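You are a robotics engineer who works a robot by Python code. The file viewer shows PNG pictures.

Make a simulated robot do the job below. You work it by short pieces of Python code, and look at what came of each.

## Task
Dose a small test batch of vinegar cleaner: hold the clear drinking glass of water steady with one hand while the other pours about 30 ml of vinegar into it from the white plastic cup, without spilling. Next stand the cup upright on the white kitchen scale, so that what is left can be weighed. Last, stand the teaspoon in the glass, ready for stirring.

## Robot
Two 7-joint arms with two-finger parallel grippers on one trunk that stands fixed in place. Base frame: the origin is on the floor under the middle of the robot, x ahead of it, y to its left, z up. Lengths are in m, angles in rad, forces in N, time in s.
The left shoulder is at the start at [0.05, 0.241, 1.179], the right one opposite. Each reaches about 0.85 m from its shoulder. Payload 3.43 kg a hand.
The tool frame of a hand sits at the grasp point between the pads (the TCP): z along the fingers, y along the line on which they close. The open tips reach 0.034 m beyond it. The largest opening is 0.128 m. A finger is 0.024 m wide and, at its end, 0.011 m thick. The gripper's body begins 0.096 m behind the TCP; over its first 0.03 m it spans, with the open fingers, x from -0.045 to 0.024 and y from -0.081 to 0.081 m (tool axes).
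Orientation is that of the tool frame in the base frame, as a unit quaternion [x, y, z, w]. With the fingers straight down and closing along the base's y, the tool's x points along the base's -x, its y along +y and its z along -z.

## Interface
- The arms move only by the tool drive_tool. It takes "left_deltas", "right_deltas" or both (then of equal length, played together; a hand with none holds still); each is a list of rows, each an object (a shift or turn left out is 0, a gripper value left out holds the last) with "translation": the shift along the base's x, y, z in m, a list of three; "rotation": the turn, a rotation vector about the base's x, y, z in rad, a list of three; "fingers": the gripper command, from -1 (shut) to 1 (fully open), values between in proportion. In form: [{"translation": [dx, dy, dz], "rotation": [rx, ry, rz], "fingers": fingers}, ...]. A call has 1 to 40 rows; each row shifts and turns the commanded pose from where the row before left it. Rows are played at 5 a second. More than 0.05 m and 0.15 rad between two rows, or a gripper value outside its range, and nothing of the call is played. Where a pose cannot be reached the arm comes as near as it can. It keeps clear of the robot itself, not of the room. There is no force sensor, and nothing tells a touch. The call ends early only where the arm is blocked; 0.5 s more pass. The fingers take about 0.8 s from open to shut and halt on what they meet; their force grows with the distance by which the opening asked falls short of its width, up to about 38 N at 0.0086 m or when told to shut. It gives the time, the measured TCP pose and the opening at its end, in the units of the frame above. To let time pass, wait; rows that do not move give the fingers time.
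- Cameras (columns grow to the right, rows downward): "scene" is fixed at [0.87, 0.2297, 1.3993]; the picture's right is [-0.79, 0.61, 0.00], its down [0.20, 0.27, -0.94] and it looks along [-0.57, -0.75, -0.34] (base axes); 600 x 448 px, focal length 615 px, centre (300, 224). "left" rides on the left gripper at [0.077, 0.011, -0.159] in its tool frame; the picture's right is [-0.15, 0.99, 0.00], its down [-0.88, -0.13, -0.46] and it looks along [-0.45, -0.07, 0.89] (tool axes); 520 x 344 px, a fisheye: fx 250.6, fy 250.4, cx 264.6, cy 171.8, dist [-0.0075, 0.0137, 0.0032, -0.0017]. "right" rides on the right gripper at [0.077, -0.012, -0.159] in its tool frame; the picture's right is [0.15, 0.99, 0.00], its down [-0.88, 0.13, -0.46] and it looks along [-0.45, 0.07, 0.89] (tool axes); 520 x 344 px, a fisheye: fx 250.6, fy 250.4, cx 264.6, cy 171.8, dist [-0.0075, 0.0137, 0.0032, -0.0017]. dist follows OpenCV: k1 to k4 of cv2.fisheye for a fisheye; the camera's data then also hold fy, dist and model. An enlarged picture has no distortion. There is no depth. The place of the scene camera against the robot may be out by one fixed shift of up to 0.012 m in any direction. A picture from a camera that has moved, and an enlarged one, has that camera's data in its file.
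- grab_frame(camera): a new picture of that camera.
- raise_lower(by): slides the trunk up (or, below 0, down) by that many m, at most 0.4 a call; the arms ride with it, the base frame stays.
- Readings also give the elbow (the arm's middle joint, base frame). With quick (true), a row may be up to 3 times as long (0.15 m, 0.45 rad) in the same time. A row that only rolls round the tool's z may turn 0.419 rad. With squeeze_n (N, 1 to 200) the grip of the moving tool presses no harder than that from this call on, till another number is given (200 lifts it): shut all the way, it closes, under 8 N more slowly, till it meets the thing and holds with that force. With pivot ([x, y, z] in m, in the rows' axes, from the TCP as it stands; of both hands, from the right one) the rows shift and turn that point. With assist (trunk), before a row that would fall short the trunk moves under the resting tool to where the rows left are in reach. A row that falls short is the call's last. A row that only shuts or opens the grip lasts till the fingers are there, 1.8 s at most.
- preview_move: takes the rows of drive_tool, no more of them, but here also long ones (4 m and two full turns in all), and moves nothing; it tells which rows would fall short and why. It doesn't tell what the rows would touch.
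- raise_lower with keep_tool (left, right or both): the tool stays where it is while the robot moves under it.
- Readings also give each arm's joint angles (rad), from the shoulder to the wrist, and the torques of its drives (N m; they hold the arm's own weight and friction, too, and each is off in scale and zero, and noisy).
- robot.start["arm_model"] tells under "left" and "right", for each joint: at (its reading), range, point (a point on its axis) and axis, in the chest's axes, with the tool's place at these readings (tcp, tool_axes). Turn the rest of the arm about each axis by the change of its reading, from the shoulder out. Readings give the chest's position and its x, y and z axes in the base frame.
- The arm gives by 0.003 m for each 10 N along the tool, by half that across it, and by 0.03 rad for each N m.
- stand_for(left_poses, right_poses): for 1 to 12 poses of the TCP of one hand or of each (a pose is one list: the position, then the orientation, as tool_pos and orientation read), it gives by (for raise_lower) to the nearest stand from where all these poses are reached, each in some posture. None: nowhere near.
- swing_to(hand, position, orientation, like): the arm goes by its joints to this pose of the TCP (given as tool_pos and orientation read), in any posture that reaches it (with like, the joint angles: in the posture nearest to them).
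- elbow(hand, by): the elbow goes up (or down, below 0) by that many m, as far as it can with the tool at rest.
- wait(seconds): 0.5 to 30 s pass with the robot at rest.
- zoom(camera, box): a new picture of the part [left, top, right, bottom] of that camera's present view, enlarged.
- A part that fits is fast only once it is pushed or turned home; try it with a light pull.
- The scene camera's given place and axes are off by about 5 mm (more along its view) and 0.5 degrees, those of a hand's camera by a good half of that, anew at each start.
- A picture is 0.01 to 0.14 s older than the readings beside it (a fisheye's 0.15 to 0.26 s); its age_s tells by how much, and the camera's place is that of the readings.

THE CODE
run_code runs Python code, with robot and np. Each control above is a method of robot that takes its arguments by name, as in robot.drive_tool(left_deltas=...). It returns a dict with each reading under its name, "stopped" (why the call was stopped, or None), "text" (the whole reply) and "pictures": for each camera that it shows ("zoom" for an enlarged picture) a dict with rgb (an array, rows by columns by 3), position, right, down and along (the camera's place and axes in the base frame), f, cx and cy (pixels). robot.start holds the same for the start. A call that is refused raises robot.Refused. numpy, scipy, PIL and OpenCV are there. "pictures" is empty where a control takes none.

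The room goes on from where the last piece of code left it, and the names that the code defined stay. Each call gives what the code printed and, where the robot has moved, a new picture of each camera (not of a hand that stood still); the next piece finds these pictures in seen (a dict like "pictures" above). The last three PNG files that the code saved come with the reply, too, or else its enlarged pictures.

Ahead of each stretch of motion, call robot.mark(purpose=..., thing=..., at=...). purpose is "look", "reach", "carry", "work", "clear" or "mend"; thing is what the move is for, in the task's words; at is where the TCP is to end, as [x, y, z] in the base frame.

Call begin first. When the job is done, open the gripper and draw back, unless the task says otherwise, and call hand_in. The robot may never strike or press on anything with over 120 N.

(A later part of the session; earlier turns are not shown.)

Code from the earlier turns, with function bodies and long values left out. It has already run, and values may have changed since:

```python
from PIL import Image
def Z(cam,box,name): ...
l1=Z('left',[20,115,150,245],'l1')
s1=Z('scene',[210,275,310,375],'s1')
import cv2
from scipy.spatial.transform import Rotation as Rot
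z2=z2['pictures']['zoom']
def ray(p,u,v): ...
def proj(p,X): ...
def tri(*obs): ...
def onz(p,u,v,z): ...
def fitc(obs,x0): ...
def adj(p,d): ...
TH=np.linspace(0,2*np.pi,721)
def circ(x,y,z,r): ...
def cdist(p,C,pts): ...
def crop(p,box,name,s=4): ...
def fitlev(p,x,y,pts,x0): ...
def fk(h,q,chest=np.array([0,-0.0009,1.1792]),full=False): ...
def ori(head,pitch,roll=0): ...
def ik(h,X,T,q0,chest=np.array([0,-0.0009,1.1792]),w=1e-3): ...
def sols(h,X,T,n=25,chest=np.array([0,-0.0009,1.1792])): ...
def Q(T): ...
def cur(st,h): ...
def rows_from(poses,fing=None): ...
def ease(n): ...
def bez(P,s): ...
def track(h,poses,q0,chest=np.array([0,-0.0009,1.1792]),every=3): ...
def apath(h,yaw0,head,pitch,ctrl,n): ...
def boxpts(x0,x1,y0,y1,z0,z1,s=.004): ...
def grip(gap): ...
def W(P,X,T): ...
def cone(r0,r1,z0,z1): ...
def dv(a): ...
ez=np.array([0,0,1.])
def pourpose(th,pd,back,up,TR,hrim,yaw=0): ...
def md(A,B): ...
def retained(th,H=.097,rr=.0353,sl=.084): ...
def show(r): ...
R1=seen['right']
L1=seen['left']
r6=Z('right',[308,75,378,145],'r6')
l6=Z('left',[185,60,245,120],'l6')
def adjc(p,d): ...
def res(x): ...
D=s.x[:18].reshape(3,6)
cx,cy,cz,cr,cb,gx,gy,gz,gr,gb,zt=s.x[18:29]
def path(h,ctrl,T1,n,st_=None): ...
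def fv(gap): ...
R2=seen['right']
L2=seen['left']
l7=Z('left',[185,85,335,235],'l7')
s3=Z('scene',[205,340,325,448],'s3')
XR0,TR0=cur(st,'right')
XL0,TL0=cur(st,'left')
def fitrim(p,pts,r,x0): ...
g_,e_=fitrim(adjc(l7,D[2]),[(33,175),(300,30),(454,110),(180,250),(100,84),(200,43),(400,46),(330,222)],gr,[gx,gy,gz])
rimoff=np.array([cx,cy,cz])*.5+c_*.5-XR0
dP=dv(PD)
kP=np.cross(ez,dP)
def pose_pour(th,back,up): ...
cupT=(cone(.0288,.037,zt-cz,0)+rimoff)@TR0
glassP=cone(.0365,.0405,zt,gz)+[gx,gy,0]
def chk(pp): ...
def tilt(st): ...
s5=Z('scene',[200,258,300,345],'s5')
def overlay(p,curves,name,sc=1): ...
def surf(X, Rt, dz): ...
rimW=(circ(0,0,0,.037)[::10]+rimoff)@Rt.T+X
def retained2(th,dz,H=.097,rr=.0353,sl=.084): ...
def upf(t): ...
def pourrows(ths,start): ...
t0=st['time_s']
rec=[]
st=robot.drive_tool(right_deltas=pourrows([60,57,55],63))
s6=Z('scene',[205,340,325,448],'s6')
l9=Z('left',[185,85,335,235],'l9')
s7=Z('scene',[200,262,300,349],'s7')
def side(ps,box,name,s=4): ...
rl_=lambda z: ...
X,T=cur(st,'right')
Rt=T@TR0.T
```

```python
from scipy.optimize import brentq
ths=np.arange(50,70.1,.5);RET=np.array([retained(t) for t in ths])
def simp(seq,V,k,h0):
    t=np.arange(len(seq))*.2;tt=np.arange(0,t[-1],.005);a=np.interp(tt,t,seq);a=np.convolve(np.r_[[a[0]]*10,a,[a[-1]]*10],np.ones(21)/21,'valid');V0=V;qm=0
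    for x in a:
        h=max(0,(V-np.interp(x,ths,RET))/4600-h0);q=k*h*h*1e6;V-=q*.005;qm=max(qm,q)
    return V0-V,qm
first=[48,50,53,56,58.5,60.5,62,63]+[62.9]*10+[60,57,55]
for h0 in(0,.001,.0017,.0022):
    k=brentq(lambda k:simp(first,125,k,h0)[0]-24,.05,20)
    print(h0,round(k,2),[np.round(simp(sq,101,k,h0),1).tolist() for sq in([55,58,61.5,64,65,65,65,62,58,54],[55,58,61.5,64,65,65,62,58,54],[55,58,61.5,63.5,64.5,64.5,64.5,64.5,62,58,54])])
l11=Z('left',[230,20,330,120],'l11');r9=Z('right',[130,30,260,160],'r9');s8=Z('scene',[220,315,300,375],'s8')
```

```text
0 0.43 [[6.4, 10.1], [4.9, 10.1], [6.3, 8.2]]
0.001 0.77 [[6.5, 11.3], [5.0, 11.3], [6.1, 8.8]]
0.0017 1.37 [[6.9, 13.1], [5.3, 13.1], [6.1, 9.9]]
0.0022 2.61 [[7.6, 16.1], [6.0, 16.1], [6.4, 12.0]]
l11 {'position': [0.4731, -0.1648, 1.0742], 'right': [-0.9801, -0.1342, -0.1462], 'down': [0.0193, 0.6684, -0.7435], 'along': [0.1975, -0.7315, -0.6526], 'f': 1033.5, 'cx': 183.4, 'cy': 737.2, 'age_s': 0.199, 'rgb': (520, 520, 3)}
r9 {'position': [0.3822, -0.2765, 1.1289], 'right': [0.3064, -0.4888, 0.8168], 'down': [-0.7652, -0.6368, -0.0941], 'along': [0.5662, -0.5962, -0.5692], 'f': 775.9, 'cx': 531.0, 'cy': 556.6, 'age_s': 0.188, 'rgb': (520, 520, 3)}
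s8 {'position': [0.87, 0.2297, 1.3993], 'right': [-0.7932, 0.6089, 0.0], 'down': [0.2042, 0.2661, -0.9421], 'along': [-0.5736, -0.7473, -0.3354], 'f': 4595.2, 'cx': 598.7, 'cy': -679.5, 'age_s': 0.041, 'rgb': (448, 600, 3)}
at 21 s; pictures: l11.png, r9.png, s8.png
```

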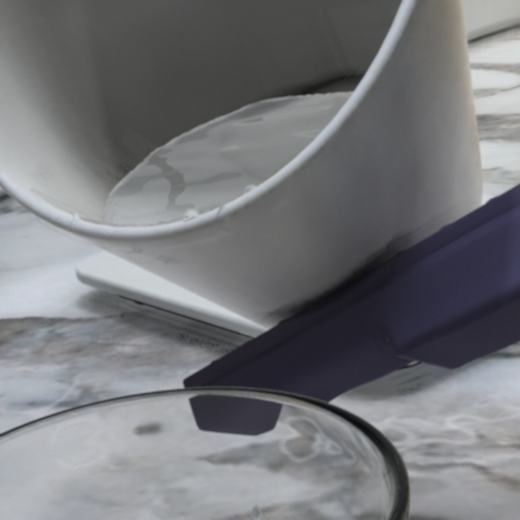

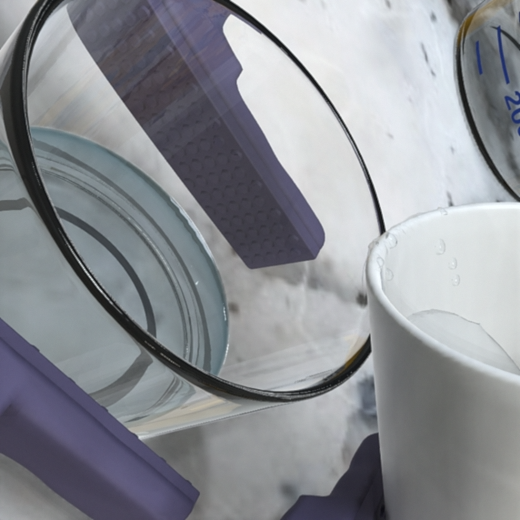

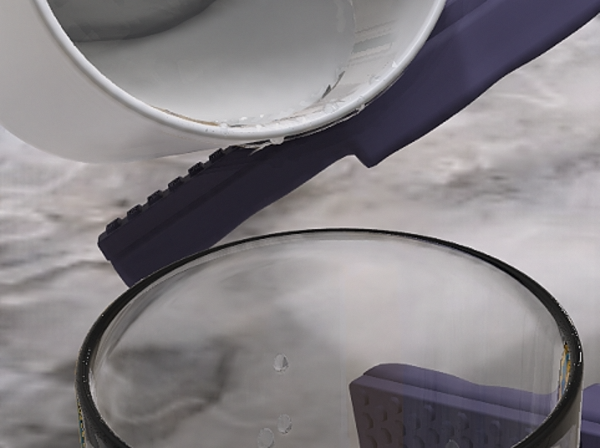

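```python
robot.mark(purpose='work',thing='pour the last few ml of vinegar from the white plastic cup into the glass',at=pose_pour(64.6,.016,upf(64.6))[0].tolist())
st=robot.drive_tool(right_deltas=pourrows([58,61.5,63.6,64.6,64.6,64.6,64.6,62,58,55],55));print(st['time_s'],tilt(st),st['stopped'])
```

```text
23.0 (55.12, array([-0.0035, -0.0159,  0.0328])) None
at 23 s; pictures: scene
```

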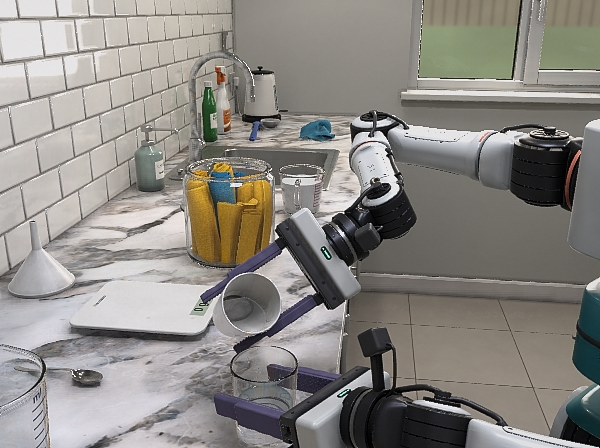

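```python
s9=Z('scene',[205,340,325,448],'s9');l12=Z('left',[185,85,335,235],'l12')
side([s3,s9],(230,170,380,260),'c1')
g=l12['rgb'][435:485,255:285].astype(float).mean(1);print(np.round(g.mean(1)).astype(int));print(np.round(g[:,2]-g[:,0]).astype(int))
```

```text
s9 {'position': [0.87, 0.2297, 1.3993], 'right': [-0.7932, 0.6089, 0.0], 'down': [0.2042, 0.2661, -0.9421], 'along': [-0.5736, -0.7473, -0.3354], 'f': 2552.9, 'cx': 445.2, 'cy': -481.2, 'age_s': 0.038, 'rgb': (448, 600, 3)}
l12 {'position': [0.4731, -0.1648, 1.0742], 'right': [-0.9801, -0.1342, -0.1461], 'down': [0.0193, 0.6685, -0.7435], 'along': [0.1974, -0.7315, -0.6526], 'f': 805.7, 'cx': 276.8, 'cy': 303.2, 'age_s': 0.196, 'rgb': (520, 520, 3)}
[121 120 118 117 115 113 109 102 102 108 109 106 108 116 125 134 142 147
 149 149 149 149 149 149 148 148 148 147 146 146 145 145 145 145 146 146
 147 148 148 147 140 123  98  74  58  52  51  51  51  51]
[16 15 15 15 15 14 13 12 12 14 18 20 20 19 16 13 11 10  9  8  8  8  8  8
  8  8  8  7  7  7  7  7  7  7  7  7  7  7  7  7  6  6  6  6  6  5  6  6
  6  6]
at 24 s; pictures: s9.png, l12.png, c1.png
```

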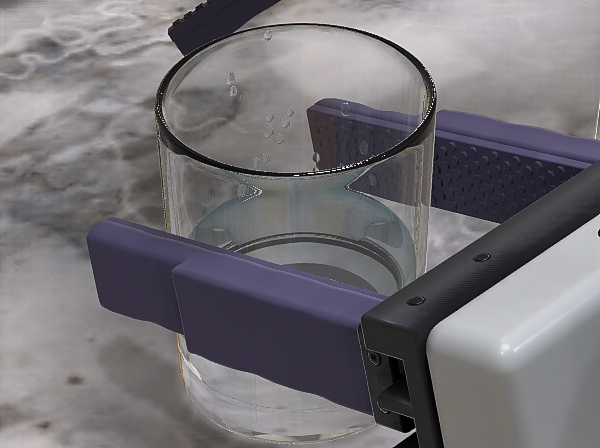

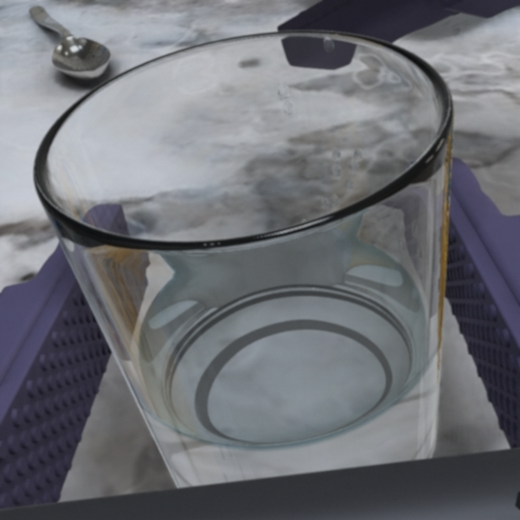

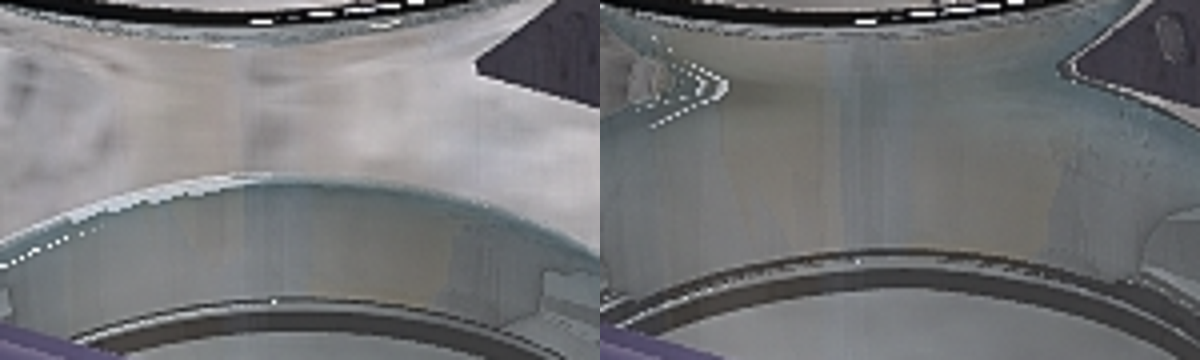

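```python
aR=lambda p:adjc(p,D[1]);aL=lambda p:adjc(p,D[2]);aS=lambda p:adjc(p,D[0])
print('0 digit',tri((aL(l1),257,227),(aS(s1),24,155),(aR(R2),431,210)))
print('g',tri((aL(l1),240,215),(aS(s1),49,133),(aR(R2),442,223)))
print('speck',tri((aL(l1),280.5,295),(aS(z2),354,138)))
print('brand',tri((aL(l1),212,334),(aS(z2),238,96)))
zs=.926
cs=[onz(aS(z2),u,v,zs) for u,v in[(160,158),(478,177),(543,66),(262,48)]];print(np.round(cs,3),np.mean(cs,0))
cl=[onz(aL(l1),u,v,zs) for u,v in[(156,157),(124,308),(294,378)]];print(np.round(cl,3),(cl[0]+cl[2])/2)
print('jug base',onz(aR(R1),262,70,zt+.005).round(3),onz(aL(L1),124,150,zt+.005).round(3),onz(aL(L2),92,166,zt+.005).round(3),onz(aR(R2),263,55,zt+.005).round(3))
print('jug base edges',onz(aR(R1),242,68,zt+.005).round(3),onz(aR(R1),282,73,zt+.005).round(3))
print('lavender',onz(aR(r6),220,170,zt).round(3),'vinegar bottle',onz(aR(r6),432,112,zt).round(3))
j1=Z('right',[230,0,370,110],'j1')
Image.fromarray(cv2.resize(L2['rgb'][20:200,0:200],None,fx=4,fy=4,interpolation=cv2.INTER_CUBIC)).save('j2.png')
Image.fromarray(cv2.resize(R1['rgb'][0:130,220:400],None,fx=4,fy=4,interpolation=cv2.INTER_CUBIC)).save('j3.png')
```

```text
0 digit (array([ 0.43541787, -0.59258387,  0.92869721]), [0.0001, 0.0006, 0.0006])
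g (array([ 0.42046058, -0.60046046,  0.92972662]), [0.0004, 0.0004, 0.0008])
speck (array([ 0.51320476, -0.61509947,  0.92914869]), [0.0007, 0.0007])
brand (array([ 0.55136653, -0.72409479,  0.92795812]), [0.0, 0.0])
[[ 0.624 -0.671  0.926]
 [ 0.47  -0.522  0.926]
 [ 0.35  -0.639  0.926]
 [ 0.505 -0.797  0.926]] [ 0.48756045 -0.65705993  0.926     ]
[[ 0.355 -0.645  0.926]
 [ 0.506 -0.799  0.926]
 [ 0.626 -0.673  0.926]] [ 0.49070751 -0.65906894  0.926     ]
jug base [ 0.797 -0.367  0.915] [ 0.78  -0.356  0.915] [ 0.79  -0.363  0.915] [ 0.806 -0.364  0.915]
jug base edges [ 0.787 -0.319  0.915] [ 0.804 -0.415  0.915]
lavender [ 0.771 -0.56   0.91 ] vinegar bottle [ 0.877 -0.653  0.91 ]
j1 {'position': [0.3816, -0.2761, 1.1278], 'right': [0.307, -0.4874, 0.8174], 'down': [-0.7659, -0.6365, -0.0919], 'along': [0.565, -0.5978, -0.5686], 'f': 734.1, 'cx': 121.7, 'cy': 677.4, 'age_s': 0.185, 'rgb': (520, 520, 3)}
at 24 s; pictures: j1.png, j2.png, j3.png
```

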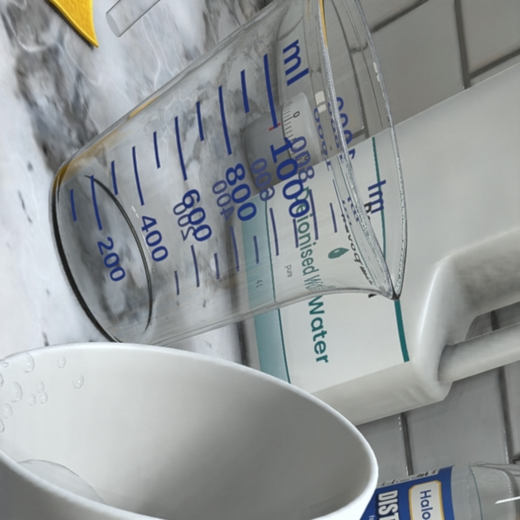

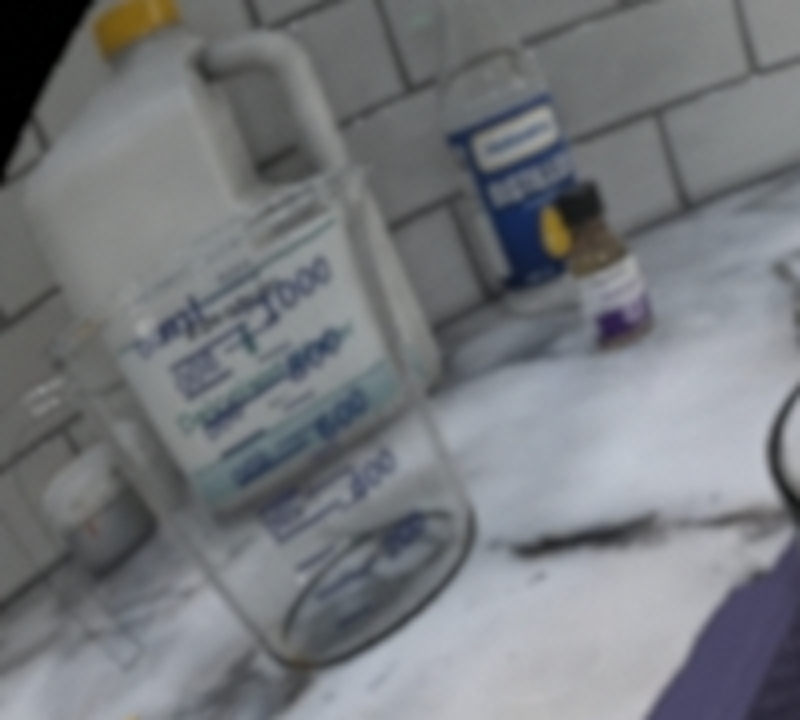

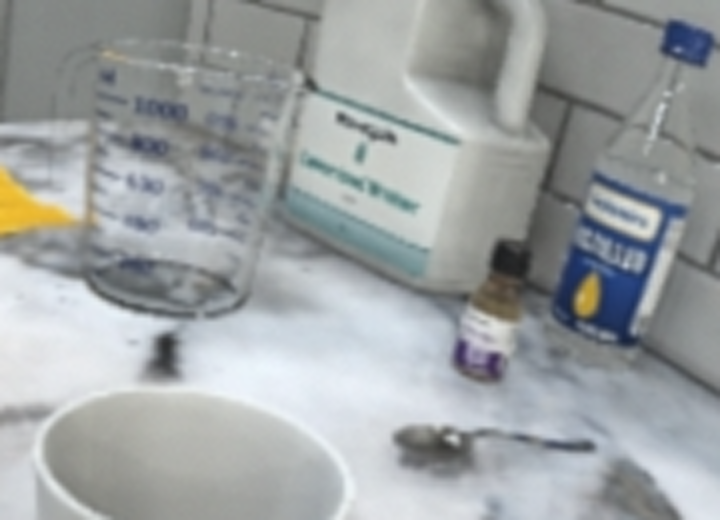

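```python
from scipy.interpolate import CubicSpline,PchipInterpolator
PS=np.array([.492,-.659,XR0[2]+(.9288-zt)]);yawS=np.radians(-30)
Xa,Ta=pose_pour(55,.016,upf(55));Xa,_=cur(st,'right')
n=28;E_=ease(n)
def carrypose(s):
    th=55.1*(1-np.clip(s/.5,0,1)*(1.5-.5*np.clip(s/.5,0,1)**2));u=np.clip((s-.2)/.65,0,1);u=u*u*(3-2*u)
    return bez([Xa,Xa-.09*dP+[0,0,.012],[.485,-.56,1.03],PS+[0,0,.06],PS+[0,0,.004]],s),Rot.from_rotvec(ez*yawS*u).as_matrix()@Rot.from_rotvec(kP*np.radians(th)).as_matrix()@TR0
pc=[carrypose(s_) for s_ in E_]
pc+= [(PS+[0,0,dz_],pc[-1][1]) for dz_ in(.0018,0.)]
TLr=ori(-80,24);XLr=np.array([.485,-.04,1.08])
pl=[(XL0,TL0)]*11+path('left',[XL0-.11*TL0[:,2],XL0+[-.022,.17,.07],XLr],TLr,19)[1:]+[(XLr,TLr)]
pl[:11]=[cur(st,'left')]*11
fl=[None]*6+[fv(.09),fv(.105),fv(.115),fv(.12)]+[None]*20
c=chk(pc);print(c.round(3)[::2])
print([ (X.round(3).tolist()) for X,T in pc[-9:]])
qs=track('right',pc,st['right_joint angles'],every=5)
rr=rows_from(pc);rl=rows_from(pl,fl);print(len(rr),len(rl),max(np.linalg.norm(r['rotation']) for r in rr),max(np.linalg.norm(r['translation']) for r in rr+rl))
pv=robot.preview_move(left_deltas=rl,right_deltas=rr)['text'];print(pv)
if pv.startswith('every') and c[:,:4].min()>.008:
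    robot.mark(purpose='carry',thing='white plastic cup onto the white kitchen scale (left hand lets go of the glass)',at=PS.tolist())
    st=robot.drive_tool(left_deltas=rl,right_deltas=rr);show(st);print(tilt(st))
    s10=Z('scene',[60,200,260,350],'s10')
```

```text
[[0.015 0.013 0.028 0.046 0.984 0.974]
 [0.019 0.017 0.031 0.049 0.984 0.975]
 [0.033 0.027 0.041 0.059 0.985 0.979]
 [0.058 0.046 0.059 0.078 0.986 0.986]
 [0.094 0.076 0.085 0.104 0.988 0.995]
 [0.129 0.11  0.115 0.132 0.991 1.003]
 [0.161 0.142 0.144 0.161 0.993 1.008]
 [0.192 0.17  0.157 0.191 0.991 1.007]
 [0.222 0.179 0.166 0.221 0.986 1.002]
 [0.248 0.19  0.176 0.247 0.979 0.995]
 [0.269 0.2   0.184 0.268 0.969 0.986]
 [0.283 0.211 0.194 0.283 0.956 0.973]
 [0.288 0.216 0.199 0.288 0.945 0.961]
 [0.289 0.218 0.201 0.289 0.936 0.953]
 [0.289 0.218 0.201 0.289 0.933 0.95 ]
 [0.289 0.218 0.201 0.289 0.929 0.946]]
[[0.491, -0.651, 0.994], [0.492, -0.655, 0.988], [0.492, -0.657, 0.982], [0.492, -0.658, 0.978], [0.492, -0.659, 0.974], [0.492, -0.659, 0.972], [0.492, -0.659, 0.971], [0.492, -0.659, 0.969], [0.492, -0.659, 0.967]]
0 [ 1.53  1.51 -1.7   2.43  0.34 -1.19 -2.67] e 0.0 elbow [ 0.09 -0.55  1.17]
5 [ 1.53  1.71 -1.7   2.38  0.41 -0.87 -2.59] e 0.0 elbow [ 0.03 -0.55  1.18]
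10 [ 1.54  1.92 -1.78  2.11  0.64 -0.21 -2.46] e 0.0 elbow [-0.04 -0.54  1.18]
15 [ 1.97  1.96 -2.13  1.96  0.49 -0.26 -2.23] e 0.0 elbow [-0.04 -0.54  1.13]
20 [ 2.27  1.96 -2.39  1.84  0.25 -0.42 -2.04] e 0.0 elbow [-0.02 -0.53  1.1 ]
25 [ 2.39  1.97 -2.53  1.73  0.17 -0.34 -1.99] e 0.0 elbow [-0.01 -0.53  1.09]
30 [ 2.37  1.94 -2.57  1.71  0.03 -0.32 -1.82] e 0.0001 elbow [-0.01 -0.53  1.09]
30 30 0.11734330891947602 0.020454768253088687
every row is in reach
stopped None
time_s 29.9
left_tool_pos [0.4847, -0.0406, 1.0783]
left_orientation [0.643, -0.537, 0.42, 0.349]
left_finger_gap 0.12
left_joint angles [1.63, 0.724, -1.66, 1.838, -0.911, 0.445, -0.7]
right_tool_pos [0.4929, -0.6583, 0.967]
right_orientation [0.783, -0.153, 0.591, 0.115]
right_finger_gap 0.065
right_joint angles [2.361, 1.943, -2.562, 1.71, 0.014, -0.319, -1.808]
right_elbow [-0.0143, -0.5367, 1.0943]
chest position [0.0002, -0.0004, 1.1776]
(0.21, array([-0.0502, -0.3603,  0.027 ]))
s10 {'position': [0.87, 0.2297, 1.3993], 'right': [-0.7932, 0.6089, 0.0], 'down': [0.2042, 0.2661, -0.9421], 'along': [-0.5736, -0.7473, -0.3354], 'f': 1838.1, 'cx': 718.1, 'cy': 71.7, 'age_s': 0.044, 'rgb': (448, 600, 3)}
at 30 s; pictures: scene, right, left, s10.png
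```

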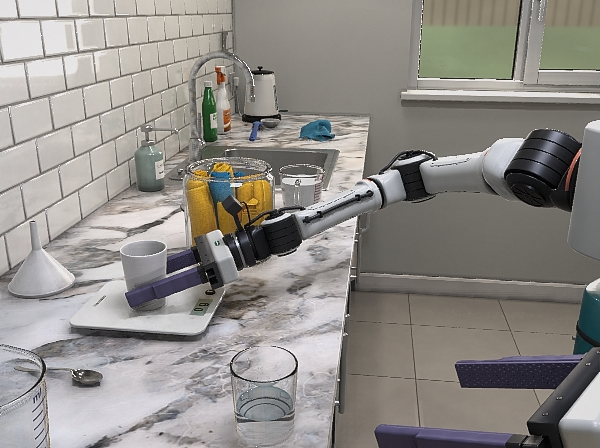

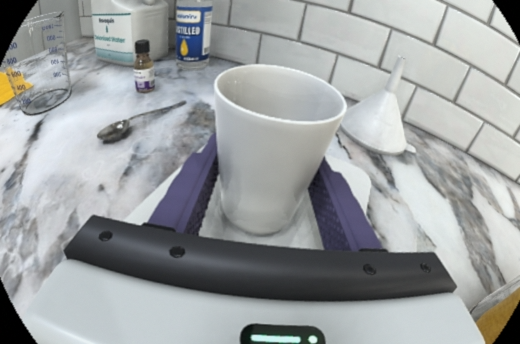

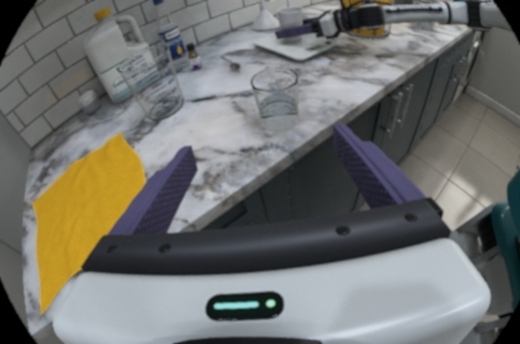

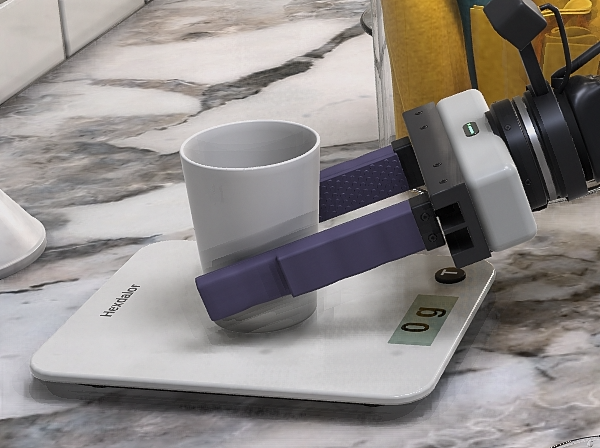

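```python
st=robot.drive_tool(right_deltas=[{'translation':[0,0,-.0015]}]);print(st['right_tool_pos'],st['right_joint torques'])
s11=Z('scene',[115,270,225,335],'s11');r10=Z('right',[88,70,198,180],'r10')
```

```text
[0.4918, -0.6596, 0.9663] [3.88, -10.4, 8.47, 1.78, -0.13, 0.11, -0.05]
s11 {'position': [0.87, 0.2297, 1.3993], 'right': [-0.7932, 0.6089, 0.0], 'down': [0.2042, 0.2661, -0.9421], 'along': [-0.5736, -0.7473, -0.3354], 'f': 3356.9, 'cx': 1009.1, 'cy': -204.2, 'age_s': 0.045, 'rgb': (448, 600, 3)}
r10 {'position': [0.3735, -0.598, 1.0839], 'right': [-0.3324, -0.9324, 0.1416], 'down': [-0.6783, 0.1321, -0.7228], 'along': [0.6552, -0.3364, -0.6764], 'f': 810.9, 'cx': 740.9, 'cy': 457.5, 'age_s': 0.192, 'rgb': (520, 520, 3)}
at 30 s; pictures: scene, s11.png, r10.png
```

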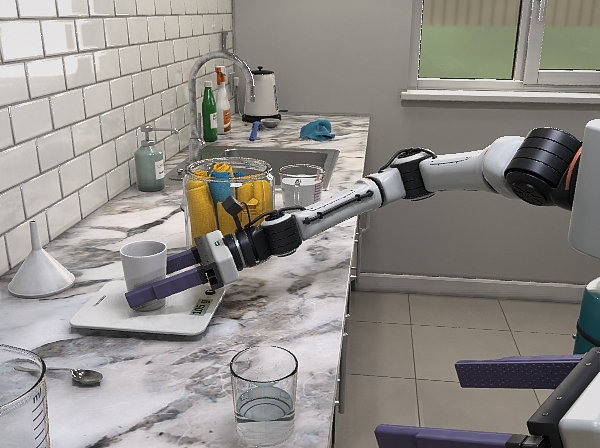

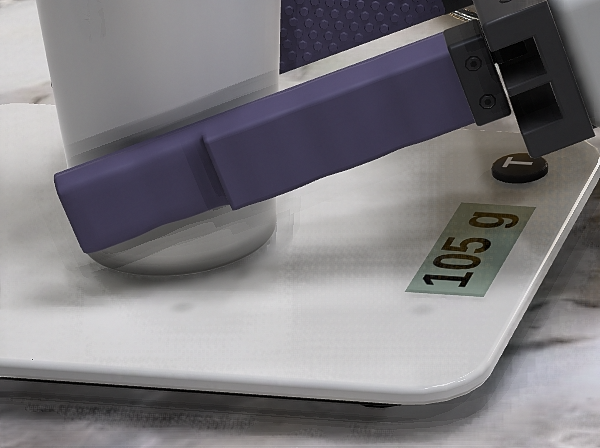

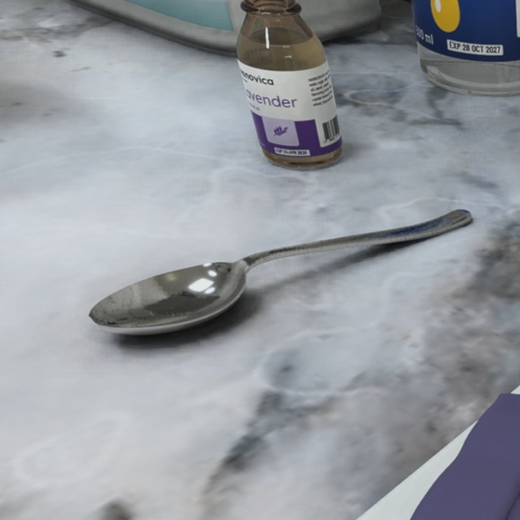

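```python
r11=Z('right',[150,92,195,125],'r11');s12=Z('scene',[5,345,105,400],'s12')
End,e=tri((aR(r10),471,215),(aR(r6),424,283),(aL(l6),196,229),(aS(z2),33,257));print('end',End.round(4),e)
Neck,e=tri((aR(r10),246,263),(aR(r6),208,270),(aL(l6),271,282),(aS(z2),172,262));print('neck',Neck.round(4),e)
Tip,e=tri((aR(r10),89,316),(aR(r6),72,284),(aS(z2),244,279));print('tip',Tip.round(4),e)
u=(End-Neck)*[1,1,0];u/=np.linalg.norm(u);print(np.degrees(np.arctan2(u[1],u[0])),np.linalg.norm(End-Tip))
nrm=np.cross(ez,u)
def onplane(p,uu,v,off=0):
    o,d=ray(p,uu,v);return o+d*((End+off*nrm-o)@nrm)/(d@nrm)
for uu,v in[(280,254),(320,246),(360,239),(400,233),(430,227),(455,217)]:
    P=onplane(aR(r10),uu,v);print(round((P-End)@u,4),P[2].round(4))
hs=np.degrees(np.arctan2(u[1],u[0]))
for hd in(hs,hs+8):
  for p_ in(42,45,48,51):
    T=ori(hd,p_);C=np.r_[(End-.018*u)[:2],.911];X=C-.034*T[:,2]+.012*T[:,0]
    q,e=ik('right',X,T,np.array(st['right_joint angles']),w=1e-4);print(round(hd),p_,X.round(3),q.round(2),round(e,4))
```

```text
r11 {'position': [0.3735, -0.598, 1.0839], 'right': [-0.3324, -0.9324, 0.1416], 'down': [-0.6783, 0.1321, -0.7228], 'along': [0.6552, -0.3364, -0.6764], 'f': 1939.8, 'cx': 1036.3, 'cy': 794.3, 'age_s': 0.192, 'rgb': (520, 520, 3)}
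s12 {'position': [0.87, 0.2297, 1.3993], 'right': [-0.7932, 0.6089, 0.0], 'down': [0.2042, 0.2661, -0.9421], 'along': [-0.5736, -0.7473, -0.3354], 'f': 3692.6, 'cx': 1770.0, 'cy': -667.0, 'age_s': 0.045, 'rgb': (448, 600, 3)}
end [ 0.7141 -0.6242  0.9098] [0.0026, 0.0008, 0.0025, 0.0028]
neck [ 0.6579 -0.5445  0.9237] [0.0011, 0.0003, 0.0006, 0.0015]
tip [ 0.6311 -0.504   0.9233] [0.0005, 0.0003, 0.0008]
-54.79066446328378 0.14674841484672832
-0.0867 0.9224
-0.0718 0.9201
-0.0558 0.9173
-0.0385 0.9138
-0.0244 0.9116
-0.0116 0.9118
-55 42 [ 0.694 -0.595  0.943] [ 1.59  0.68 -2.04  0.69  1.09 -0.91 -1.81] 0.0
-55 45 [ 0.695 -0.597  0.944] [ 1.57  0.65 -1.96  0.6   1.16 -0.93 -1.94] 0.0
-55 48 [ 0.696 -0.598  0.944] [ 1.53  0.61 -1.85  0.47  1.2  -0.95 -2.09] 0.0
-55 51 [ 0.697 -0.6    0.945] [ 1.49  0.49 -1.62  0.2   1.16 -0.97 -2.31] 0.0
-47 42 [ 0.692 -0.597  0.943] [ 1.65  0.77 -2.12  0.83  1.12 -0.79 -1.87] 0.0
-47 45 [ 0.693 -0.598  0.944] [ 1.62  0.75 -2.04  0.75  1.2  -0.82 -2.01] 0.0
-47 48 [ 0.694 -0.599  0.944] [ 1.58  0.72 -1.94  0.64  1.26 -0.86 -2.15] 0.0
-47 51 [ 0.695 -0.601  0.945] [ 1.54  0.67 -1.82  0.5   1.3  -0.91 -2.3 ] 0.0
at 30 s; pictures: r11.png, s12.png
```

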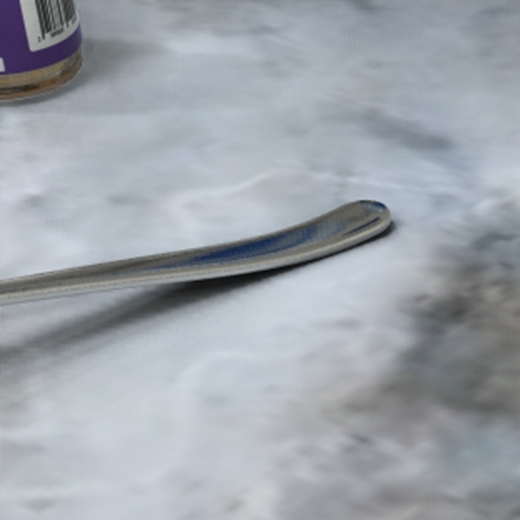

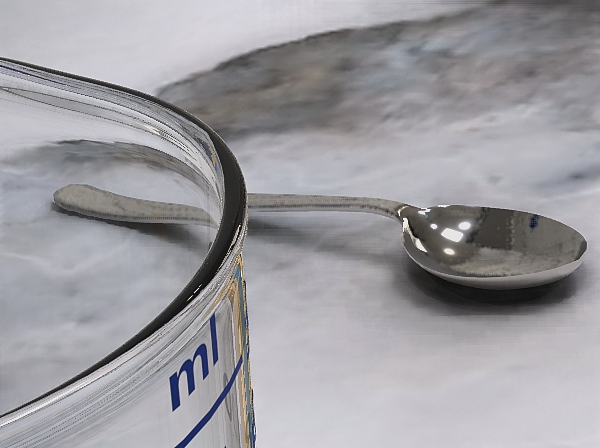

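```python
End,e=tri((aR(r10),471,215),(aR(r6),424,283),(aL(l6),196,229));print('end',End.round(4),e)
u=(End-Tip)*[1,1,0];u/=np.linalg.norm(u);hs=np.degrees(np.arctan2(u[1],u[0]));print(hs,np.linalg.norm(End-Tip))
TG=ori(hs,48);Cg=np.r_[(End-.02*u)[:2],.911];XG=Cg-.034*TG[:,2]+.012*TG[:,0];print(XG)
XH=XG+[0,0,.03]-.012*u
X0,T0=cur(st,'right');cupS=W(cupT,X0,T0)
jugP=cone(.052,.082,zt,1.06)+[.795,-.362,0];lavP=cone(.016,.016,zt,.99)+[.771,-.56,0]
n=26
def sm(x):x=np.clip(x,0,1);return x*x*(3-2*x)
rv=Rot.from_matrix(TG@T0.T).as_rotvec()
pa=[(bez([X0,X0-.11*T0[:,2]+[0,0,.05],[.44,-.60,1.12],[.63,-.52,1.08],XH],s_),Rot.from_rotvec(rv*sm((s_-.15)/.75)).as_matrix()@T0) for s_ in ease(n)]
gaps=[.11]*12+list(np.linspace(.11,.034,9))+[.034]*6
o=[]
for (X,T),g in zip(pa,gaps):
    RP=np.vstack([W(v,X,T) for v in grip(g).values()]);o.append((md(cupS,RP),md(glassP,RP),md(jugP,RP),md(lavP,RP),RP[:,2].min()))
print(np.round(o,3)[::2])
ch=np.array(st['chest position'])
qs=track('right',pa+[(XG,TG)],st['right_joint angles'],ch,every=6)
spT=np.array([(Tip-XG)@TG,(Neck-XG)@TG,(End-XG)@TG]);print(spT)
for hi in(-30,-15,-45):
    TI=ori(hi,-22);XI=np.array([gx,gy,.922])-.02*dv(hi)-TI@spT[0];XU=XI+[0,0,.11]
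    rv2=Rot.from_matrix(TI@TG.T).as_rotvec()
    pb=[(bez([XG,XG+[-.02,.03,.12],XU+[.04,-.08,.03],XU],s_),Rot.from_rotvec(rv2*sm((s_-.1)/.8)).as_matrix()@TG) for s_ in ease(20)]+[(XU+(XI-XU)*k/4,TI) for k in range(1,5)]
    print(hi,XI.round(3));track('right',pb,qs[-1],ch,every=4)
    big=[pa[0]]+pa[3::3]+[pa[-1],(XG,TG)]+pb[2::2]
    print(robot.preview_move(right_deltas=rows_from(big))['text'])
```

```text
end [ 0.7102 -0.6224  0.9113] [0.001, 0.0012, 0.0004]
-56.257482778023295 0.1429075254907755
[ 0.69136602 -0.5942774   0.94429649]
[[0.022 0.219 0.28  0.211 0.945]
 [0.021 0.219 0.281 0.216 0.95 ]
 [0.02  0.219 0.285 0.23  0.965]
 [0.015 0.219 0.286 0.246 0.989]
 [0.009 0.208 0.279 0.254 1.014]
 [0.003 0.188 0.262 0.246 1.032]
 [0.014 0.163 0.236 0.223 1.041]
 [0.014 0.144 0.212 0.194 1.042]
 [0.024 0.138 0.18  0.158 1.035]
 [0.065 0.146 0.127 0.116 1.019]
 [0.101 0.155 0.079 0.076 0.993]
 [0.094 0.155 0.056 0.049 0.966]
 [0.089 0.158 0.049 0.039 0.948]
 [0.088 0.157 0.048 0.037 0.941]]
0 [ 2.35  1.93 -2.57  1.7  -0.04 -0.31 -1.74] e 0.0 elbow [-0.01 -0.53  1.1 ]
6 [ 2.    2.02 -2.18  1.92  0.16 -0.37 -1.9 ] e 0.0 elbow [-0.05 -0.53  1.12]
12 [ 1.89  1.78 -1.85  2.06  0.58 -0.98 -1.96] e 0.0 elbow [ 0.01 -0.55  1.16]
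18 [ 1.83  1.1  -1.83  1.44  0.93 -1.33 -1.79] e 0.0 elbow [ 0.21 -0.51  1.22]
24 [ 1.61  0.73 -1.8   0.75  1.07 -1.11 -1.95] e 0.0 elbow [ 0.29 -0.43  1.19]
27 [ 1.52  0.63 -1.78  0.52  1.11 -0.99 -2.03] e 0.0 elbow [ 0.31 -0.41  1.16]
[[-9.47080975e-02  4.85722573e-17 -5.70616761e-02]
 [-5.83860314e-02  2.11715699e-04 -2.48106104e-02]
 [ 3.03142914e-03  4.16333634e-17  4.71954377e-02]]
-30 [ 0.505 -0.294  1.031]
0 [ 1.52  0.63 -1.78  0.52  1.11 -0.99 -2.03] e 0.0 elbow [ 0.31 -0.41  1.16]
4 [ 1.62  0.73 -1.8   0.75  1.06 -1.11 -1.95] e 0.0 elbow [ 0.3  -0.43  1.19]
8 [ 1.78  1.   -1.86  1.55  0.63 -1.34 -1.52] e 0.0 elbow [ 0.23 -0.49  1.21]
12 [ 1.73  1.07 -2.01  2.08 -0.12 -1.66 -1.22] e 0.0 elbow [ 0.22 -0.5   1.2 ]
16 [ 1.65  0.91 -2.14  2.22 -0.52 -1.99 -1.26] e 0.0 elbow [ 0.25 -0.47  1.19]
20 [ 1.36  0.89 -1.84  2.25 -0.7  -2.01 -1.48] e 0.0 elbow [ 0.26 -0.47  1.13]
24 [ 1.07  0.8  -1.84  2.01 -0.89 -2.01 -1.31] e 0.0 elbow [ 0.25 -0.45  1.07]
every row is in reach
-15 [ 0.505 -0.294  1.031]
0 [ 1.52  0.63 -1.78  0.52  1.11 -0.99 -2.03] e 0.0 elbow [ 0.31 -0.41  1.16]
4 [ 1.62  0.73 -1.8   0.75  1.06 -1.11 -1.95] e 0.0 elbow [ 0.3  -0.43  1.19]
8 [ 1.77  1.06 -1.84  1.59  0.62 -1.26 -1.54] e 0.0 elbow [ 0.22 -0.5   1.21]
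12 [ 1.68  1.24 -1.95  2.14 -0.25 -1.38 -1.21] e 0.0 elbow [ 0.17 -0.53  1.19]
16 [ 1.56  1.17 -2.05  2.29 -0.74 -1.6  -1.2 ] e 0.0 elbow [ 0.19 -0.52  1.17]
20 [ 1.52  1.08 -2.05  2.34 -0.75 -1.73 -1.26] e 0.0 elbow [ 0.21 -0.51  1.16]
24 [ 1.28  0.93 -2.15  2.09 -0.92 -1.85 -1.07] e 0.0 elbow [ 0.24 -0.48  1.11]
every row is in reach
-45 [ 0.506 -0.293  1.031]
0 [ 1.52  0.63 -1.78  0.52  1.11 -0.99 -2.03] e 0.0 elbow [ 0.31 -0.41  1.16]
4 [ 1.62  0.73 -1.8   0.75  1.06 -1.11 -1.95] e 0.0 elbow [ 0.3  -0.43  1.19]
8 [ 1.78  0.94 -1.88  1.5   0.65 -1.4  -1.5 ] e 0.0 elbow [ 0.24 -0.48  1.22]
12 [ 1.77  0.89 -2.06  1.96  0.03 -1.88 -1.2 ] e 0.0 elbow [ 0.26 -0.47  1.21]
16 [ 1.06  0.79 -1.41  2.07 -0.83 -2.01 -1.74] e 0.0 elbow [ 0.26 -0.45  1.07]
20 [ 0.93  0.69 -1.3   2.08 -0.98 -2.01 -1.87] e 0.0 elbow [ 0.26 -0.42  1.03]
24 [ 0.75  0.64 -1.39  1.86 -1.08 -2.01 -1.61] e 0.0 elbow [ 0.23 -0.41  0.99]
every row is in reach
at 30 s; pictures: scene
```

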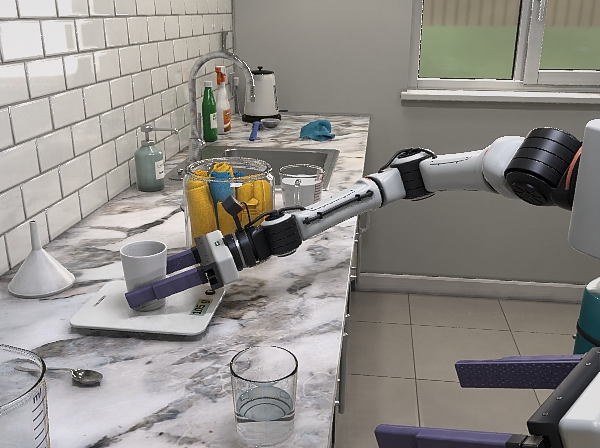

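```python
n=26
pa=[(bez([X0,X0-.10*T0[:,2]+[0,0,.07],[.42,-.625,1.16],[.63,-.53,1.11],XH],s_),Rot.from_rotvec(rv*sm((s_-.25)/.68)).as_matrix()@T0) for s_ in ease(n)]
gaps=[.112]*13+list(np.linspace(.112,.034,9))+[.034]*5
o=[]
for (X,T),g in zip(pa,gaps):
    RP=np.vstack([W(v,X,T) for v in grip(g).values()]);o.append((md(cupS,RP),md(glassP,RP),md(jugP,RP),md(lavP,RP),RP[:,2].min()))
o=np.array(o);print(np.round(o[:,0],3),o.min(0))
rr=rows_from(pa,[fv(g) for g in gaps[1:]]);print(max(np.linalg.norm(r['translation']) for r in rr))
pv=robot.preview_move(right_deltas=rr)['text'];print(pv)
if pv.startswith('every') and o[:,:4].min()>.016:
    robot.mark(purpose='clear',thing='white plastic cup, standing on the scale',at=pa[9][0].tolist())
    st=robot.drive_tool(right_deltas=[{'fingers':fv(.112)}]);print(st['right_finger_gap'])
    if st['right_finger_gap']>.1:
        robot.mark(purpose='reach',thing='teaspoon',at=XG.tolist())
        st=robot.drive_tool(right_deltas=rr);show(st)
        s13=Z('scene',[0,230,240,410],'s13');r12=Z('right',[205,100,325,250],'r12')
```

```text
[0.023 0.023 0.022 0.022 0.021 0.02  0.017 0.016 0.015 0.02  0.028 0.035
 0.04  0.045 0.048 0.038 0.033 0.039 0.057 0.075 0.094 0.099 0.094 0.091
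 0.089 0.088 0.088] [0.0153 0.1574 0.0483 0.0367 0.941 ]
0.028165348046571212
every row is in reach
at 30 s; pictures: scene
```

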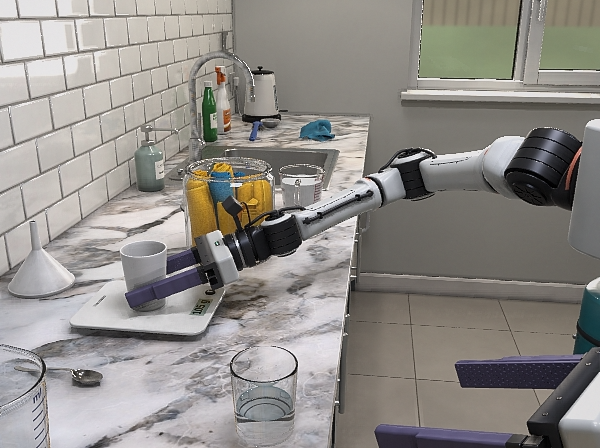

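```python
robot.mark(purpose='clear',thing='white plastic cup, standing on the scale',at=X0.tolist())
st=robot.drive_tool(right_deltas=[{'fingers':fv(.112)}]);print(st['right_finger_gap'])
if st['right_finger_gap']>.1:
    robot.mark(purpose='reach',thing='teaspoon',at=XG.tolist())
    st=robot.drive_tool(right_deltas=rr);show(st)
    s13=Z('scene',[0,230,240,410],'s13');r12=Z('right',[205,100,325,250],'r12')
```

```text
0.1128
stopped None
time_s 37.1
left_tool_pos [0.4845, -0.0408, 1.0788]
left_orientation [0.643, -0.538, 0.417, 0.351]
left_finger_gap 0.12
left_joint angles [1.618, 0.721, -1.665, 1.834, -0.915, 0.443, -0.705]
right_tool_pos [0.6837, -0.5831, 0.9727]
right_orientation [0.824, -0.441, 0.313, 0.171]
right_finger_gap 0.0424
right_joint angles [1.504, 0.702, -1.573, 0.679, 0.923, -1.131, -2.009]
right_elbow [0.3001, -0.4278, 1.1696]
chest position [-0.0007, -0.0, 1.186]
s13 {'position': [0.87, 0.2297, 1.3993], 'right': [-0.7932, 0.6089, 0.0], 'down': [0.2042, 0.2661, -0.9421], 'along': [-0.5736, -0.7473, -0.3354], 'f': 1531.7, 'cx': 746.7, 'cy': -14.9, 'age_s': 0.042, 'rgb': (448, 600, 3)}
r12 {'position': [0.6674, -0.535, 1.144], 'right': [-0.7628, -0.6385, 0.1017], 'down': [-0.6415, 0.7276, -0.2432], 'along': [0.0813, -0.2508, -0.9646], 'f': 824.1, 'cx': 258.3, 'cy': 247.9, 'age_s': 0.189, 'rgb': (520, 520, 3)}
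at 37 s; pictures: scene, right, s13.png, r12.png
```

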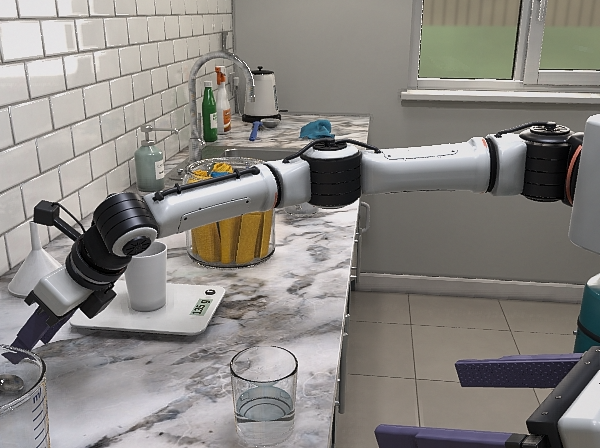

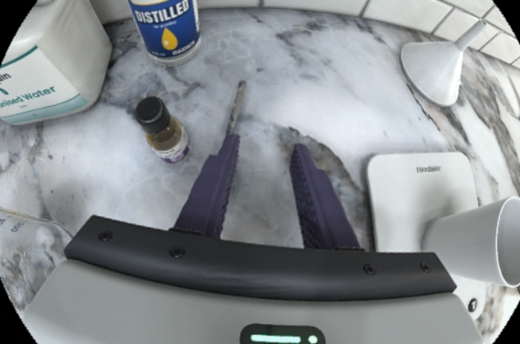

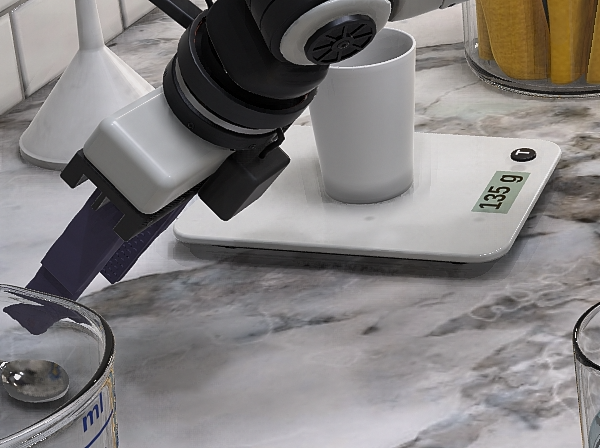

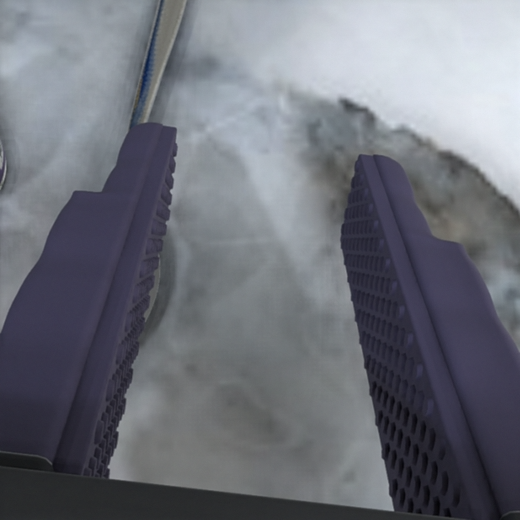

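```python
R4=seen['right'];S4=seen['scene']
print('expected px',proj(aR(R4),np.array([Tip,Neck,End])).round(0))
print('end now',onz(aR(R4),243,81,.9125).round(4),'lavender',onz(aR(R4),175,150,.91).round(3),'bottle',onz(aR(R4),176,48,.91).round(3))
r13=Z('right',[195,70,275,150],'r13');l13=Z('left',[175,25,285,105],'l13');s14=Z('scene',[0,335,110,415],'s14')
```

```text
expected px [[248. 290.]
 [254. 236.]
 [264. 141.]]
end now [ 0.7733 -0.6611  0.9125] lavender [ 0.771 -0.556  0.91 ] bottle [ 0.873 -0.647  0.91 ]
r13 {'position': [0.6674, -0.535, 1.144], 'right': [-0.7628, -0.6385, 0.1017], 'down': [-0.6415, 0.7276, -0.2432], 'along': [0.0813, -0.2508, -0.9646], 'f': 1459.8, 'cx': 449.1, 'cy': 647.0, 'age_s': 0.189, 'rgb': (520, 520, 3)}
l13 {'position': [0.4542, 0.0697, 1.2143], 'right': [-0.9848, -0.1154, -0.1301], 'down': [-0.0102, 0.7853, -0.619], 'along': [0.1737, -0.6082, -0.7745], 'f': 1000.7, 'cx': 426.9, 'cy': 747.3, 'age_s': 0.199, 'rgb': (520, 520, 3)}
s14 {'position': [0.87, 0.2297, 1.3993], 'right': [-0.7932, 0.6089, 0.0], 'down': [0.2042, 0.2661, -0.9421], 'along': [-0.5736, -0.7473, -0.3354], 'f': 3356.9, 'cx': 1636.4, 'cy': -599.6, 'age_s': 0.042, 'rgb': (448, 600, 3)}
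at 37 s; pictures: r13.png, l13.png, s14.png
```

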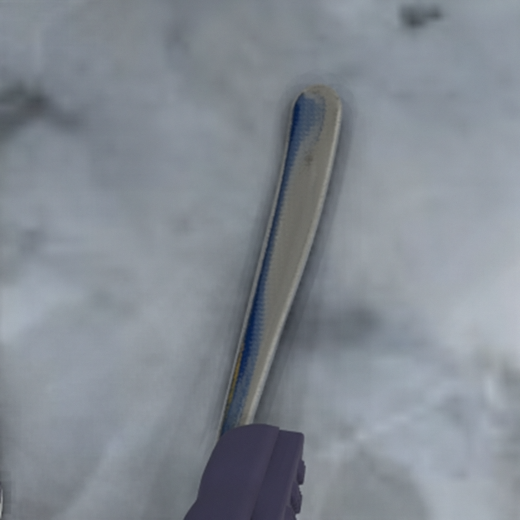

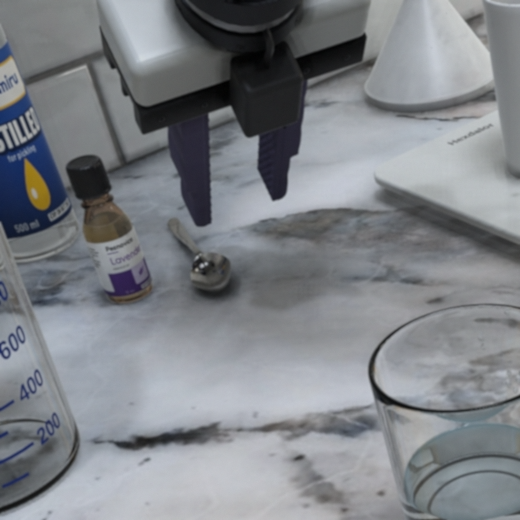

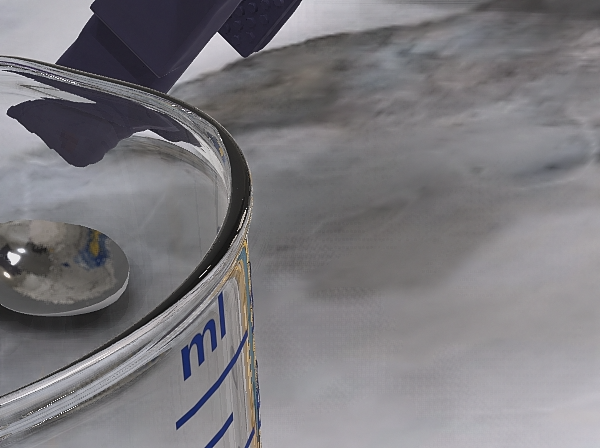

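```python
End2,e=tri((aR(r13),318,86),(aL(l13),172,218));print('end',End2.round(4),e)
End2=onz(aR(r13),318,86,.9125);print(End2)
a=onz(aR(r13),305,190,.913);b=onz(aR(r13),237,425,.921);u2=(End2-b)*[1,1,0];u2/=np.linalg.norm(u2);h2=np.degrees(np.arctan2(u2[1],u2[0]));print(a,b,h2)
print('neck L',onz(aL(l13),199,254,.9235).round(4),'pred',(End2-.095*u2).round(4),'tip S',onz(aS(s14),129,272,.923).round(4),'pred',(End2-.143*u2).round(4))
ch=np.array(st['chest position']);q0=np.array(st['right_joint angles'])
for back in(.02,.05,.075,.085):
    for p_ in(25,35,42,46):
        T=ori(h2,p_);C=np.r_[(End2-back*u2)[:2],.912];X=C-.034*T[:,2]+.012*T[:,0]
        q,e=ik('right',X,T,q0,ch,1e-4);print(back,p_,X.round(3),'elbow angle',q[3].round(2),'short',round(e,4))
print('spout',tri((aR(j1),398,297),(aR(R1),220+300/4,72/4),(aL(L2),358/4,20+168/4)))
print('jug rim',[onz(aS(s12),uu,v,1.06).round(3) for uu,v in[(247,200),(200,112),(100,80),(0,57),(150,340),(0,420)]])
print(fitrim(aS(s12),[(247,200),(220,275),(150,340),(0,420)],.062,[.79,-.36,1.05]))
```

```text
end [ 0.7729 -0.6631  0.9108] [0.0017, 0.0017]
[ 0.77389007 -0.66199069  0.9125    ]
[ 0.76151129 -0.64440592  0.913     ] [ 0.73807968 -0.60114875  0.921     ] -59.519758096907566
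neck L [ 0.7219 -0.5739  0.9235] pred [ 0.7257 -0.5801  0.9125] tip S [ 0.7204 -0.5542  0.923 ] pred [ 0.7014 -0.5388  0.9125]
0.02 25 [ 0.751 -0.623  0.937] elbow angle 0.13 short 0.0278
0.02 35 [ 0.753 -0.627  0.941] elbow angle 0.13 short 0.0372
0.02 42 [ 0.755 -0.63   0.944] elbow angle 0.13 short 0.0479
0.02 46 [ 0.756 -0.632  0.945] elbow angle 0.13 short 0.0554
0.05 25 [ 0.735 -0.597  0.937] elbow angle 0.13 short 0.0083
0.05 35 [ 0.738 -0.601  0.941] elbow angle 0.13 short 0.0171
0.05 42 [ 0.74  -0.604  0.944] elbow angle 0.13 short 0.0276
0.05 46 [ 0.741 -0.606  0.945] elbow angle 0.13 short 0.035
0.075 25 [ 0.723 -0.575  0.937] elbow angle 0.46 short 0.0
0.075 35 [ 0.725 -0.579  0.941] elbow angle 0.13 short 0.0011
0.075 42 [ 0.727 -0.583  0.944] elbow angle 0.13 short 0.0114
0.075 46 [ 0.728 -0.584  0.945] elbow angle 0.13 short 0.0186
0.085 25 [ 0.718 -0.567  0.937] elbow angle 0.57 short 0.0
0.085 35 [ 0.72  -0.571  0.941] elbow angle 0.41 short 0.0
0.085 42 [ 0.722 -0.574  0.944] elbow angle 0.13 short 0.005
0.085 46 [ 0.723 -0.576  0.945] elbow angle 0.13 short 0.0122
spout (array([ 0.75739642, -0.42551026,  1.055987  ]), [0.0045, 0.0059, 0.0045])
jug rim [array([ 0.736, -0.344,  1.06 ]), array([ 0.734, -0.377,  1.06 ]), array([ 0.745, -0.399,  1.06 ]), array([ 0.757, -0.418,  1.06 ]), array([ 0.76 , -0.313,  1.06 ]), array([ 0.783, -0.306,  1.06 ])]
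(array([ 0.7732, -0.4621,  0.9995]), array([-0.2,  0.6, -0.7,  0.2]))
at 37 s; pictures: none, as the robot has not moved
```

```python
jugP=np.vstack([cone(.052,.064,zt,1.06)+[.794,-.369,0],boxpts(-.008,.008,-.008,.008,-.025,.003)+[.757,-.428,1.057]])
lavP=cone(.015,.015,zt,.99)+[.771,-.558,0]
TN=ori(-55,33);CN=np.r_[(End2-.080*u2)[:2],.9145];XN=CN-.034*TN[:,2]+.012*TN[:,0];print(CN,XN)
X0,T0=cur(st,'right');rv=Rot.from_matrix(TN@T0.T).as_rotvec();n=10
pa=[(bez([X0,XN+[-.008,.004,.03],XN+[-.002,.002,.02],XN],s_),Rot.from_rotvec(rv*sm(s_/.8)).as_matrix()@T0) for s_ in ease(n)]
o=[]
for (X,T) in pa:
    RP=np.vstack([W(v,X,T) for v in grip(.026).values()]);o.append((md(cupS,RP),md(glassP,RP),md(jugP,RP),md(lavP,RP),RP[:,2].min()))
o=np.array(o);print(o.round(3))
track('right',pa,q0,ch,every=5)
rr=rows_from(pa,[fv(.024)]+[None]*(n-1))
pv=robot.preview_move(right_deltas=rr)['text'];print(pv)
if pv.startswith('every') and o[:,:4].min()>.009:
    robot.mark(purpose='reach',thing='teaspoon (by its neck, as it now lies further out)',at=XN.tolist())
    st=robot.drive_tool(right_deltas=rr);show(st)
    r14=Z('right',[215,85,315,205],'r14');l14=Z('left',[195,45,255,105],'l14')
```

```text
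[ 0.73331077 -0.59304636  0.9145    ] [ 0.72070406 -0.57504211  0.94308177]
[[0.088 0.156 0.05  0.043 0.939]
 [0.09  0.156 0.048 0.04  0.939]
 [0.096 0.154 0.042 0.034 0.939]
 [0.104 0.145 0.033 0.025 0.939]
 [0.11  0.13  0.027 0.018 0.937]
 [0.113 0.112 0.023 0.013 0.935]
 [0.116 0.095 0.021 0.01  0.932]
 [0.117 0.084 0.019 0.007 0.927]
 [0.117 0.079 0.018 0.006 0.92 ]
 [0.117 0.076 0.018 0.006 0.916]
 [0.117 0.075 0.018 0.006 0.914]]
0 [ 1.5   0.7  -1.57  0.68  0.92 -1.13 -2.01] e 0.0 elbow [ 0.3  -0.43  1.17]
5 [ 1.46  0.63 -1.65  0.66  0.74 -1.02 -1.82] e 0.0 elbow [ 0.31 -0.41  1.16]
10 [ 1.4   0.58 -1.69  0.6   0.64 -0.94 -1.7 ] e 0.0 elbow [ 0.31 -0.4   1.14]
every row is in reach
at 37 s; pictures: scene
```

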